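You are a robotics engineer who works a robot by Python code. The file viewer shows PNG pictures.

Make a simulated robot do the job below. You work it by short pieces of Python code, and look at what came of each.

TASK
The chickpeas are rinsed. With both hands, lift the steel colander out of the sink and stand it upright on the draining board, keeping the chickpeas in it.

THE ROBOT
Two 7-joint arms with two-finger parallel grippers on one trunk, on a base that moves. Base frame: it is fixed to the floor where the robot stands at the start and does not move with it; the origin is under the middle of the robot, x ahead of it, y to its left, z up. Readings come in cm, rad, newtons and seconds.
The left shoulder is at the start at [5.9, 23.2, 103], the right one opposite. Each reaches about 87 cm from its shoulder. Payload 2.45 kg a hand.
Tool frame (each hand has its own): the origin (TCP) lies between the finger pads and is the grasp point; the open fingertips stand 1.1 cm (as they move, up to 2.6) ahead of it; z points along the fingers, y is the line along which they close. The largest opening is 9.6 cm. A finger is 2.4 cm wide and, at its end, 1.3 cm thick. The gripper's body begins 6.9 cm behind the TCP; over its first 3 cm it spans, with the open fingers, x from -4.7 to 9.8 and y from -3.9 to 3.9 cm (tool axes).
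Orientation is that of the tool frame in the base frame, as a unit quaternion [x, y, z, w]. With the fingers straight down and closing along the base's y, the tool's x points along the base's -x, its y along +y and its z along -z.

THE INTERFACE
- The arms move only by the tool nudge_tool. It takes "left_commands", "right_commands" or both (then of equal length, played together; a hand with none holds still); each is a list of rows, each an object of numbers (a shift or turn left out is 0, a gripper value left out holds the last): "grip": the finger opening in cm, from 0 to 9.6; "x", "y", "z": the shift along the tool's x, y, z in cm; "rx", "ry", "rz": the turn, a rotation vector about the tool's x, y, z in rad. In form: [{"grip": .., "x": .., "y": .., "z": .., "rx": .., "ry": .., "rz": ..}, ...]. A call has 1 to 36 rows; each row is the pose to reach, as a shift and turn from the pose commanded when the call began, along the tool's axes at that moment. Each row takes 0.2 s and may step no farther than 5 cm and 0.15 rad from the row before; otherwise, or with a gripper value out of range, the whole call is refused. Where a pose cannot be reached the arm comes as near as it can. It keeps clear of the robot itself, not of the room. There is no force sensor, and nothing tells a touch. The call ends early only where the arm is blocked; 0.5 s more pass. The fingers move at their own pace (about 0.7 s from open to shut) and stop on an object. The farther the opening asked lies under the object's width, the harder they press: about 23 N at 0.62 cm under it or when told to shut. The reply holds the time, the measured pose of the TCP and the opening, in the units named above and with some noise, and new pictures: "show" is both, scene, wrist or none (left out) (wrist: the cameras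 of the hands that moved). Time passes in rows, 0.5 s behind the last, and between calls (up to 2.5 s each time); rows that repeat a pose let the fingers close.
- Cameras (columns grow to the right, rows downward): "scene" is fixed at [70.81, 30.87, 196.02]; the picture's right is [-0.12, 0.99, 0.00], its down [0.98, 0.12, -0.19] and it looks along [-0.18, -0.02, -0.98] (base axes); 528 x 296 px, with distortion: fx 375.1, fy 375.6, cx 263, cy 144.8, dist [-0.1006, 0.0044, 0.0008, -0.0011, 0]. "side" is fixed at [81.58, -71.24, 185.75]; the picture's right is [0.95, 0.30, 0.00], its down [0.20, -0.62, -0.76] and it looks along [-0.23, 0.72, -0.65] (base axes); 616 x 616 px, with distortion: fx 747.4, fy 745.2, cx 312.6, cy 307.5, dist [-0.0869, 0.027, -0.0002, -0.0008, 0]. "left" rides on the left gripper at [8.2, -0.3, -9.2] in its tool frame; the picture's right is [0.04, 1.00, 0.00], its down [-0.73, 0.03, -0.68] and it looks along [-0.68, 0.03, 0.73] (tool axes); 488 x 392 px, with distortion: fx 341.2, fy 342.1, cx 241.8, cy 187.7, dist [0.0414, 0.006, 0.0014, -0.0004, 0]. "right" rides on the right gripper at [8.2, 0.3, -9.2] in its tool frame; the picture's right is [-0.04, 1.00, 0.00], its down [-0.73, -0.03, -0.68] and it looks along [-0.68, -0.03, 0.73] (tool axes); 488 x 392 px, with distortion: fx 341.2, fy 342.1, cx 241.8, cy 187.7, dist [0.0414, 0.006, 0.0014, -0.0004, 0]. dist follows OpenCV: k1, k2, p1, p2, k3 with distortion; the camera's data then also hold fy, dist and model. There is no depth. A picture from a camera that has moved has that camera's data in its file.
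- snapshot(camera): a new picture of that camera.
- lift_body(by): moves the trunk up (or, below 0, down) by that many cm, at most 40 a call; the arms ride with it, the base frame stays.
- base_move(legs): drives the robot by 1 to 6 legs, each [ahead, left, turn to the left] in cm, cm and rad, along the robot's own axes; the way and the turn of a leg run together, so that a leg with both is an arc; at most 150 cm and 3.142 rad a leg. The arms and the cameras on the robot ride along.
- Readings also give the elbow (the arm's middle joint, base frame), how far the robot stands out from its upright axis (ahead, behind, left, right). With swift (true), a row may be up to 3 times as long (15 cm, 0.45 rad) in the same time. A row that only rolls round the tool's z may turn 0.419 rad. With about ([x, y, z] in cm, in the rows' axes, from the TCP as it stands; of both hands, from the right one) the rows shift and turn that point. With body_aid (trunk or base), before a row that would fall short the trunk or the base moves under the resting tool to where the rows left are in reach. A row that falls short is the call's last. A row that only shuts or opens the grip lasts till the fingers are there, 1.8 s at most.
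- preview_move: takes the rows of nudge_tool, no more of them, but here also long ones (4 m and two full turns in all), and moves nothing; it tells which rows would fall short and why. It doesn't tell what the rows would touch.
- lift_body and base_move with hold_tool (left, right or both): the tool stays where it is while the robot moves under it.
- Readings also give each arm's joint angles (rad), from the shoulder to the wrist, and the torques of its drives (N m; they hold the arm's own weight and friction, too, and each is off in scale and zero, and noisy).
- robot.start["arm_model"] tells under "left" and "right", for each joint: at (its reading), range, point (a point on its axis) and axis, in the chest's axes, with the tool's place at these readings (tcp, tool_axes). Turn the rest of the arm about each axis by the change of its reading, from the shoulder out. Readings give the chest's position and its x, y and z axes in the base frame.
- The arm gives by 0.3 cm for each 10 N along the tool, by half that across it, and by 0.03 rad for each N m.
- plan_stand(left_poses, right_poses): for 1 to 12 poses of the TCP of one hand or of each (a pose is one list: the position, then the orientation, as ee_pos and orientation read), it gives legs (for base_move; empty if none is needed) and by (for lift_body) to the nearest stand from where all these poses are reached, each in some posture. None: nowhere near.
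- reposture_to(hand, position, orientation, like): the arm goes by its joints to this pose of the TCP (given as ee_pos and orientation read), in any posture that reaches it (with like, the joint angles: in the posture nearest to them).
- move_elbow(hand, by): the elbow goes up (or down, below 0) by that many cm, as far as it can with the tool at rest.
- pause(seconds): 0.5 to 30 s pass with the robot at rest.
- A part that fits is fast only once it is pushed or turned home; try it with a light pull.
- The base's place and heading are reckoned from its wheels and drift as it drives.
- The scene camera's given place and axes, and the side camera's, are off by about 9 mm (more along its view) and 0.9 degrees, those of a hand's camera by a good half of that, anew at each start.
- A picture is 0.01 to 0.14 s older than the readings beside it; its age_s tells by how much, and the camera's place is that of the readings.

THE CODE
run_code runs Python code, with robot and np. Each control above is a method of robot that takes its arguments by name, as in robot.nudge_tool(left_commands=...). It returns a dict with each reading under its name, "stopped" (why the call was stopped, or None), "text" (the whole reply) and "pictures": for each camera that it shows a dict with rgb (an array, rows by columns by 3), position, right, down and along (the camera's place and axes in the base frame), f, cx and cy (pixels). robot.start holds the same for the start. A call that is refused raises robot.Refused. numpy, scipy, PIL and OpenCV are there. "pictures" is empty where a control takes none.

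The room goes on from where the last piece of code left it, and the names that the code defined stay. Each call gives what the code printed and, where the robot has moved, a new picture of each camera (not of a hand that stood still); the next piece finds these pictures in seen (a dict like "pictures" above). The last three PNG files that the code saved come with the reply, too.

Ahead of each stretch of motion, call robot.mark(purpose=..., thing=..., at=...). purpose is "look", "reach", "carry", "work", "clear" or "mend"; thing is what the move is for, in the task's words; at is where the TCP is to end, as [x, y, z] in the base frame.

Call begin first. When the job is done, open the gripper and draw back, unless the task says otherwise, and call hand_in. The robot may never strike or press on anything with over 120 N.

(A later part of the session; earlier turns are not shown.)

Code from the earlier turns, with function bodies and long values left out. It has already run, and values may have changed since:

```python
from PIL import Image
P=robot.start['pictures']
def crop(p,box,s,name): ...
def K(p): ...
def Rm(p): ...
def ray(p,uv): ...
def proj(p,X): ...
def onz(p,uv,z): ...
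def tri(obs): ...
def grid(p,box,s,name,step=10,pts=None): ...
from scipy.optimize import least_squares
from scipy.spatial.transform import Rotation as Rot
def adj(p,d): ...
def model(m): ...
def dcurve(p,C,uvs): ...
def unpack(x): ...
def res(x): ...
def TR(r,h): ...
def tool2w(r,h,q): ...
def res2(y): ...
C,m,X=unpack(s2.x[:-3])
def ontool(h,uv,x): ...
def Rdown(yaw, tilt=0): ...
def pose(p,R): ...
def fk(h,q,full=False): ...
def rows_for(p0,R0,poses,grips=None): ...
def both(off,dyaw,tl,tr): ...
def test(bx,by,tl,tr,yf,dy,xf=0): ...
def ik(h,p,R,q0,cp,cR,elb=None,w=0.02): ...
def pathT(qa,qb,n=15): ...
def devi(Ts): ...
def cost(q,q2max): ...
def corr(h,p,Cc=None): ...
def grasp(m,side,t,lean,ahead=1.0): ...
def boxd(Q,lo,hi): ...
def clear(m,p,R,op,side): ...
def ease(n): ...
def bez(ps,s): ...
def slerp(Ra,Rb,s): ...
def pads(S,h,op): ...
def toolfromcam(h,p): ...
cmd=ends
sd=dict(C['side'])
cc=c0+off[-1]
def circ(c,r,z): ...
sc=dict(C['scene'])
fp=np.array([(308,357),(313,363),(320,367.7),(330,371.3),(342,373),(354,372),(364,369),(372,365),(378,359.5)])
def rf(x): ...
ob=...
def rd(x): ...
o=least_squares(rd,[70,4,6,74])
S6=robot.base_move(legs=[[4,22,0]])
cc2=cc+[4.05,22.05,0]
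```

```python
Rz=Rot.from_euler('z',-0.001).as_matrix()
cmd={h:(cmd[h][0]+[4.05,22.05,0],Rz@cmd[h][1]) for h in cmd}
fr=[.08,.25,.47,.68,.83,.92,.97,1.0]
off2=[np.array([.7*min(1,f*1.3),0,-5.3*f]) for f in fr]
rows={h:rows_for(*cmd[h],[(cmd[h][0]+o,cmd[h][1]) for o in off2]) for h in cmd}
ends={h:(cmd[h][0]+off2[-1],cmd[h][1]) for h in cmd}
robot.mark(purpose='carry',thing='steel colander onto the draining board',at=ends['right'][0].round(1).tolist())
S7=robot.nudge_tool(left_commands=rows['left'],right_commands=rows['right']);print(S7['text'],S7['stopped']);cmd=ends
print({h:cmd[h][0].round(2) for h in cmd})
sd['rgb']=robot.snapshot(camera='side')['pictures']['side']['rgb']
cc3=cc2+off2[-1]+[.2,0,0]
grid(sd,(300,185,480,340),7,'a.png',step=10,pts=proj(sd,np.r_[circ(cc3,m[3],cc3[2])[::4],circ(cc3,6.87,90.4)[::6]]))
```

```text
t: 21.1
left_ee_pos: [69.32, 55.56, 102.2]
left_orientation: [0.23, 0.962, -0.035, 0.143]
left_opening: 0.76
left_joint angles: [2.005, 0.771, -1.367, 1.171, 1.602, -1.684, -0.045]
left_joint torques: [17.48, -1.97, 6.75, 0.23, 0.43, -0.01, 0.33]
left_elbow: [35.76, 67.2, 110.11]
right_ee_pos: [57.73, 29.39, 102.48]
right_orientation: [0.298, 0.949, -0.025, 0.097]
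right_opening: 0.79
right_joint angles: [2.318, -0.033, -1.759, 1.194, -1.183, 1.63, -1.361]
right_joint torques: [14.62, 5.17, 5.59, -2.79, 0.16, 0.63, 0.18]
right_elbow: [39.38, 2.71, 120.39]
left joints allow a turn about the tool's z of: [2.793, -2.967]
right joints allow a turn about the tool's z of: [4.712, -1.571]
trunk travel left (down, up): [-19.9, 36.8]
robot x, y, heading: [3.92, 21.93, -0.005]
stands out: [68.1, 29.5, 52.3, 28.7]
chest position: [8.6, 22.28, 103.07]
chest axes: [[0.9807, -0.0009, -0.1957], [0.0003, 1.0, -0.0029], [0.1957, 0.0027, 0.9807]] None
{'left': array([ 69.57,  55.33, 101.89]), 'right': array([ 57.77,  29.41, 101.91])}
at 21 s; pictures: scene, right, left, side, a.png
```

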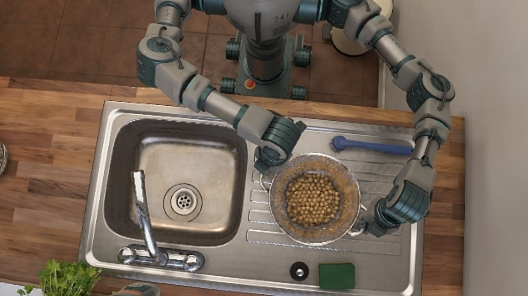

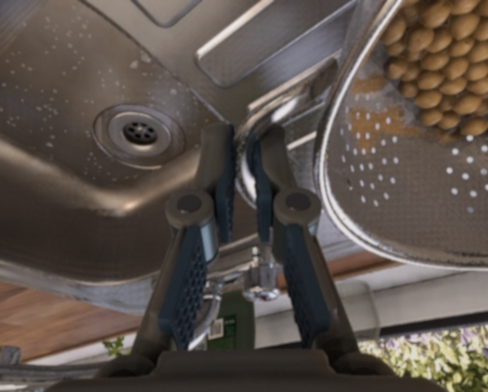

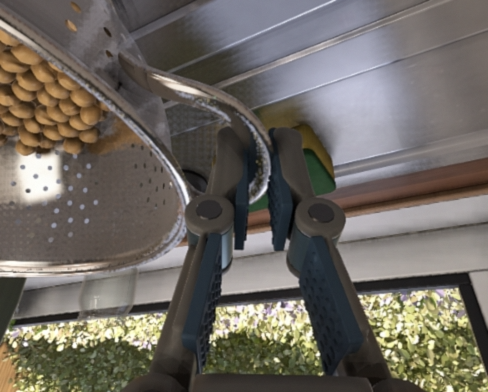

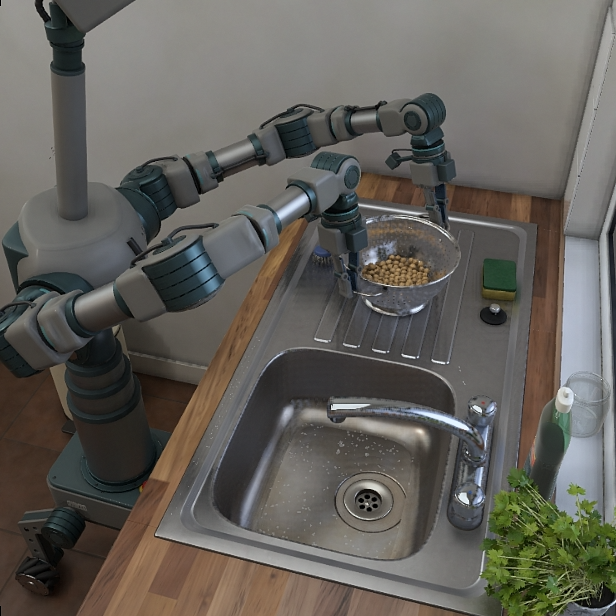

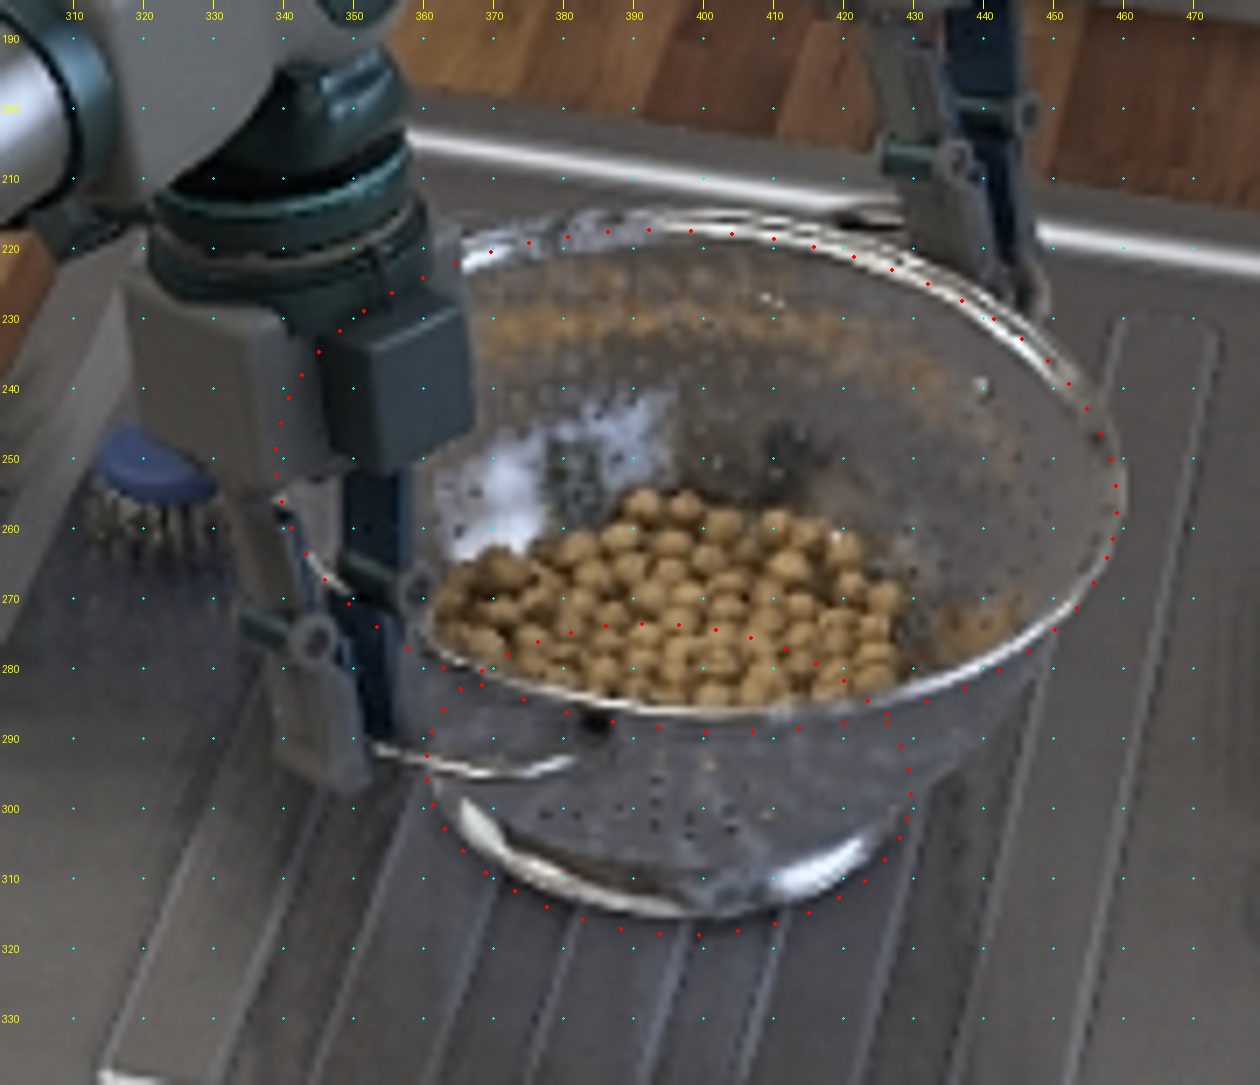

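```python
rows={};ends={}
for h,sg in(('left',1),('right',-1)):
    p0,R0=cmd[h];z=R0[:,2]
    ps=[p0]+[p0-z*a for a in(.6,1.8,3.4,5.2)]
    a=ps[-1];e=p0+[-12,sg*4,11]
    ps+=[bez([a,a-z*4,e],s) for s in(.22,.44,.64,.8,.92,.98,1)]
    gr=[1.9]*5+[2.5,4,6,8,9.6,9.6,9.6]
    rows[h]=rows_for(p0,R0,[(p,R0) for p in ps],gr);rows[h][0]={'grip':1.9};ends[h]=(e,R0)
pv=robot.preview_move(left_commands=rows['left'],right_commands=rows['right']);print(pv['text'])
if 'every row' in pv['text'] and 'short' not in pv['text']:
    robot.mark(purpose='clear',thing='steel colander',at=ends['right'][0].round(1).tolist())
    S8=robot.nudge_tool(left_commands=rows['left'],right_commands=rows['right']);print(S8['text'],S8['stopped']);cmd=ends
```

```text
every row is in reach
t: 25.0
left_ee_pos: [57.6, 59.56, 113.14]
left_orientation: [0.229, 0.962, -0.035, 0.143]
left_opening: 9.59
left_joint angles: [2.272, 0.981, -1.377, 1.414, 1.772, -1.916, 0.058]
left_joint torques: [15.62, -4.76, 6.91, -1.47, -0.07, 0.31, 0.02]
left_elbow: [28.78, 72.34, 113.75]
right_ee_pos: [45.66, 25.23, 113.09]
right_orientation: [0.299, 0.949, -0.03, 0.097]
right_opening: 9.59
right_joint angles: [2.557, 0.141, -1.597, 1.496, -0.983, 1.785, -1.168]
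right_joint torques: [14.26, 5.93, 6.81, -5.16, -0.19, 0.1, 0.15]
right_elbow: [34.17, -3.05, 127.07]
left joints allow a turn about the tool's z of: [2.967, -2.967]
right joints allow a turn about the tool's z of: [4.363, -1.92]
trunk travel left (down, up): [-19.9, 36.8]
robot x, y, heading: [3.9, 21.92, -0.005]
stands out: [57.5, 29.6, 57.3, 30.7]
chest position: [8.47, 22.35, 102.97]
chest axes: [[0.9804, -0.0009, -0.1972], [0.0004, 1.0, -0.0025], [0.1972, 0.0024, 0.9804]] None
at 25 s; pictures: scene, right, left, side
```

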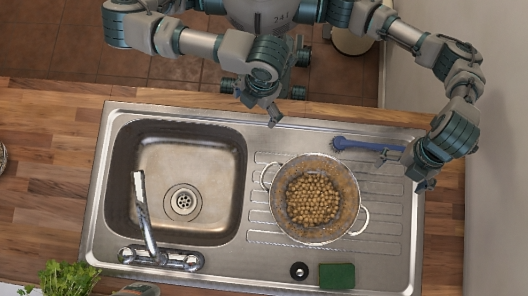

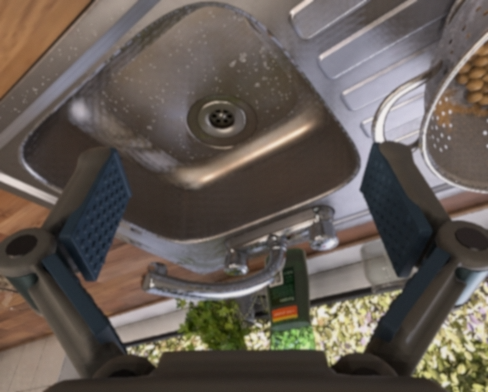

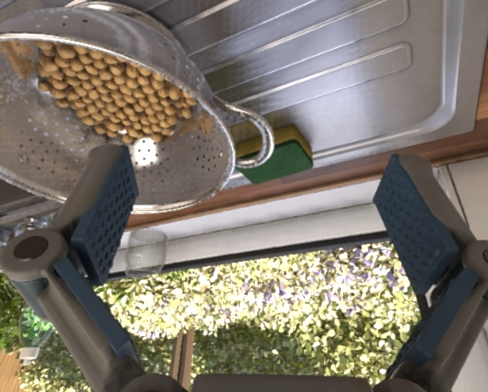

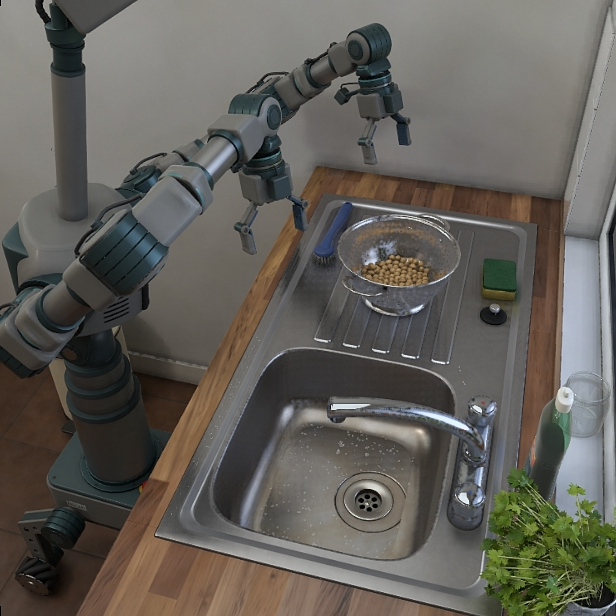

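```python
a=Image.fromarray(P['side']['rgb']).crop((150,170,616,616));b=Image.fromarray(seen['side']['rgb']).crop((150,170,616,616))
im=Image.new('RGB',(a.width*2,a.height));im.paste(a,(0,0));im.paste(b,(a.width,0));im.resize((im.width*2,im.height*2),Image.BICUBIC).save('a.png')
sc['rgb']=seen['scene']['rgb']
grid(sc,(70,90,440,296),4,'b.png',step=0,pts=proj(sc,circ(cc3,m[3],101.7)[::6]))
```

```text
at 25 s; pictures: a.png, b.png
```

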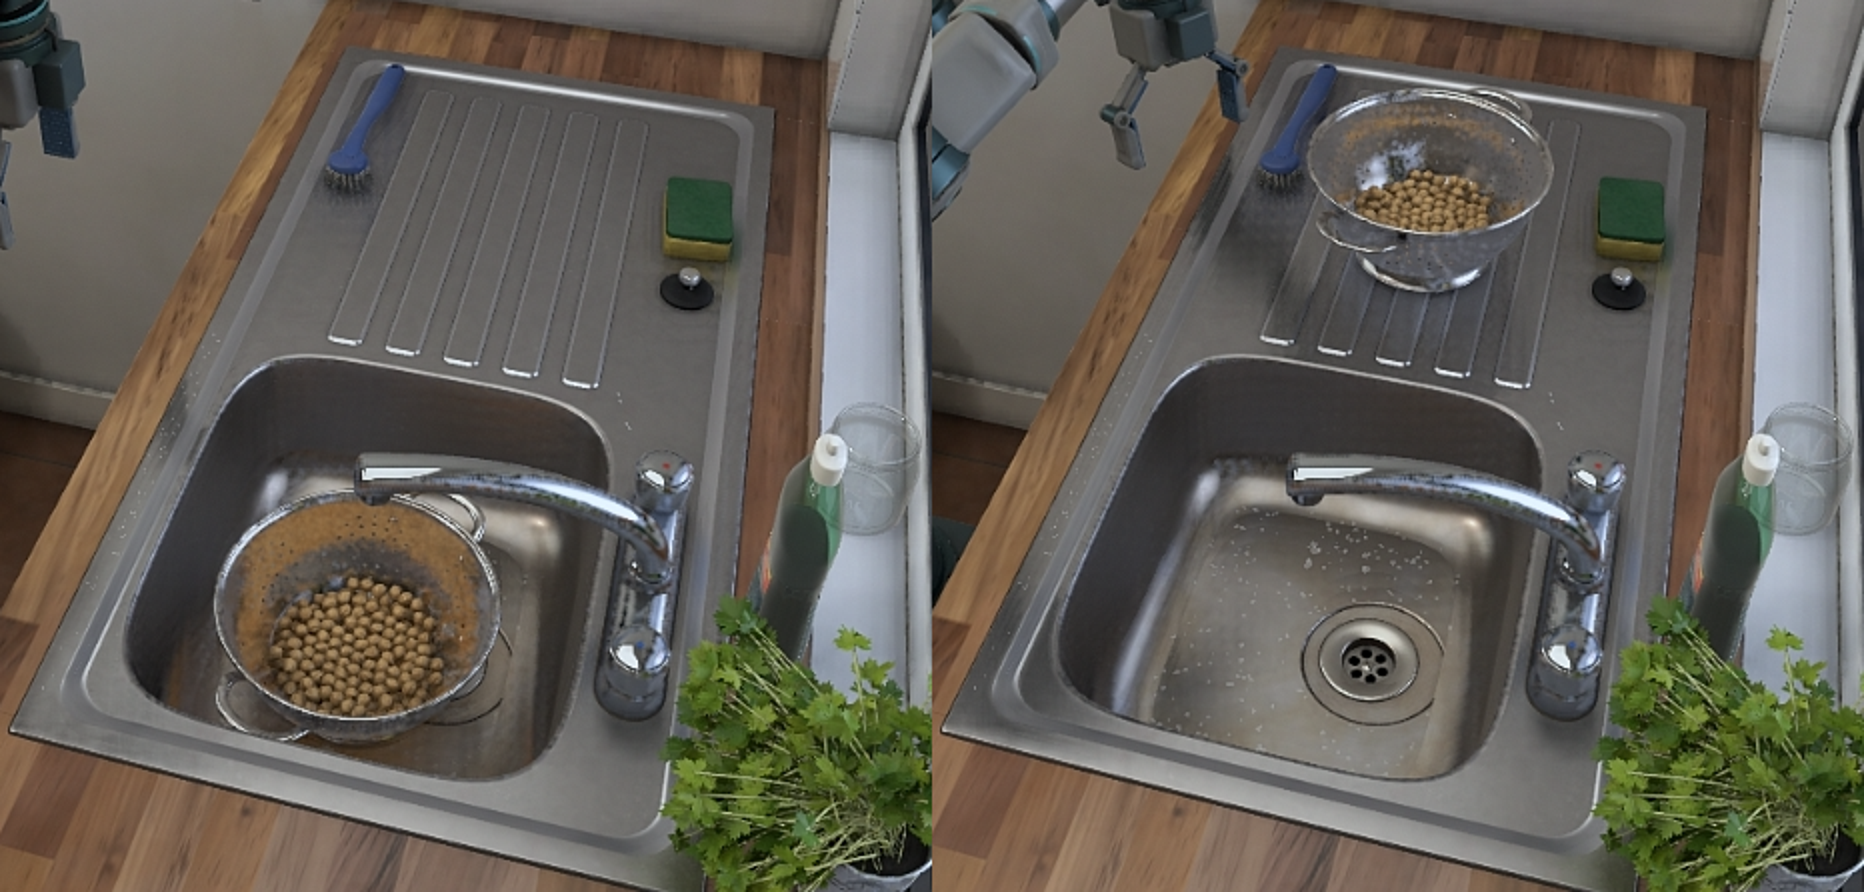

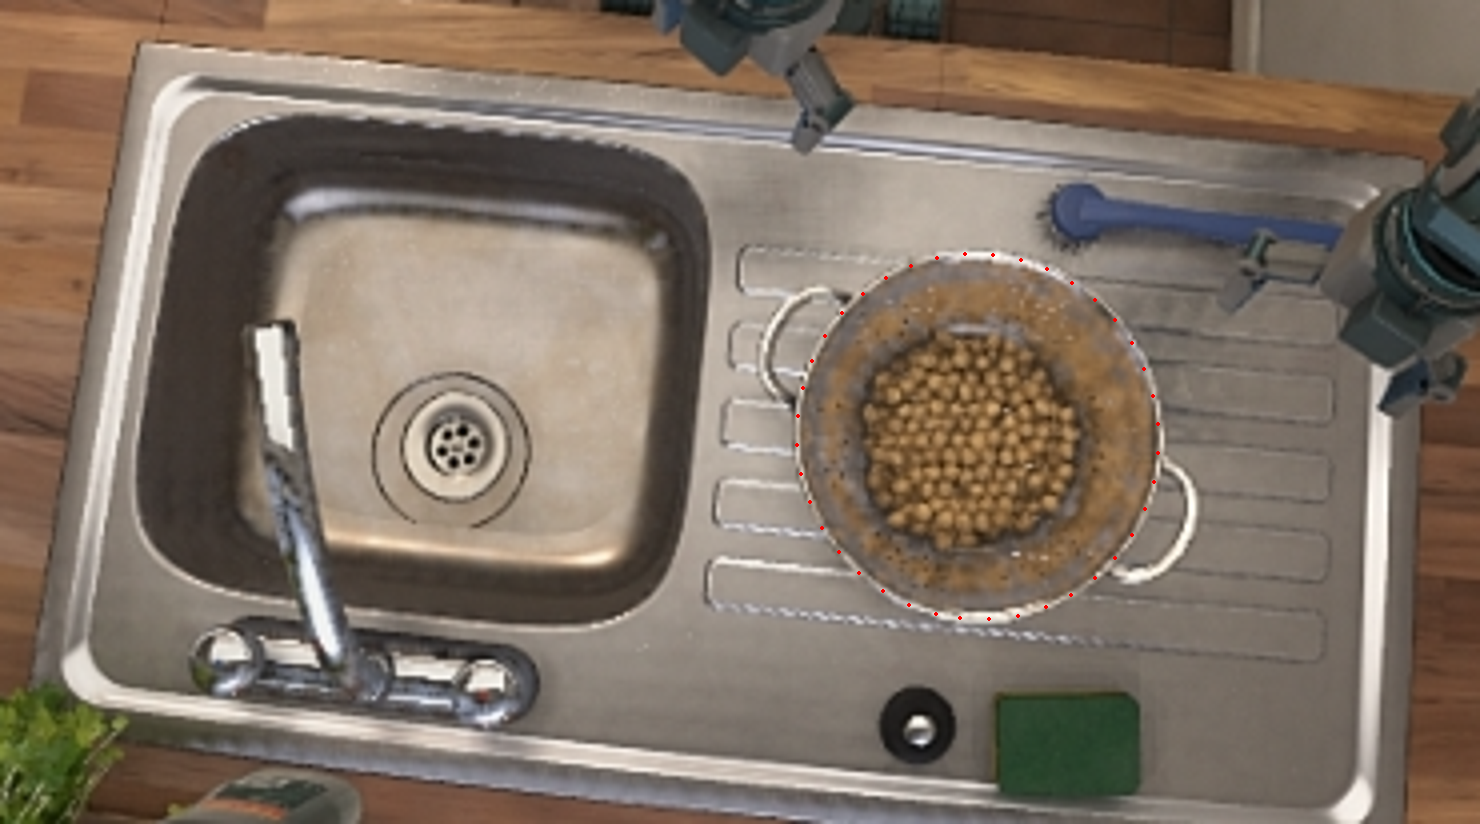

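Request:
hand_in()

```text
Handed in.
```

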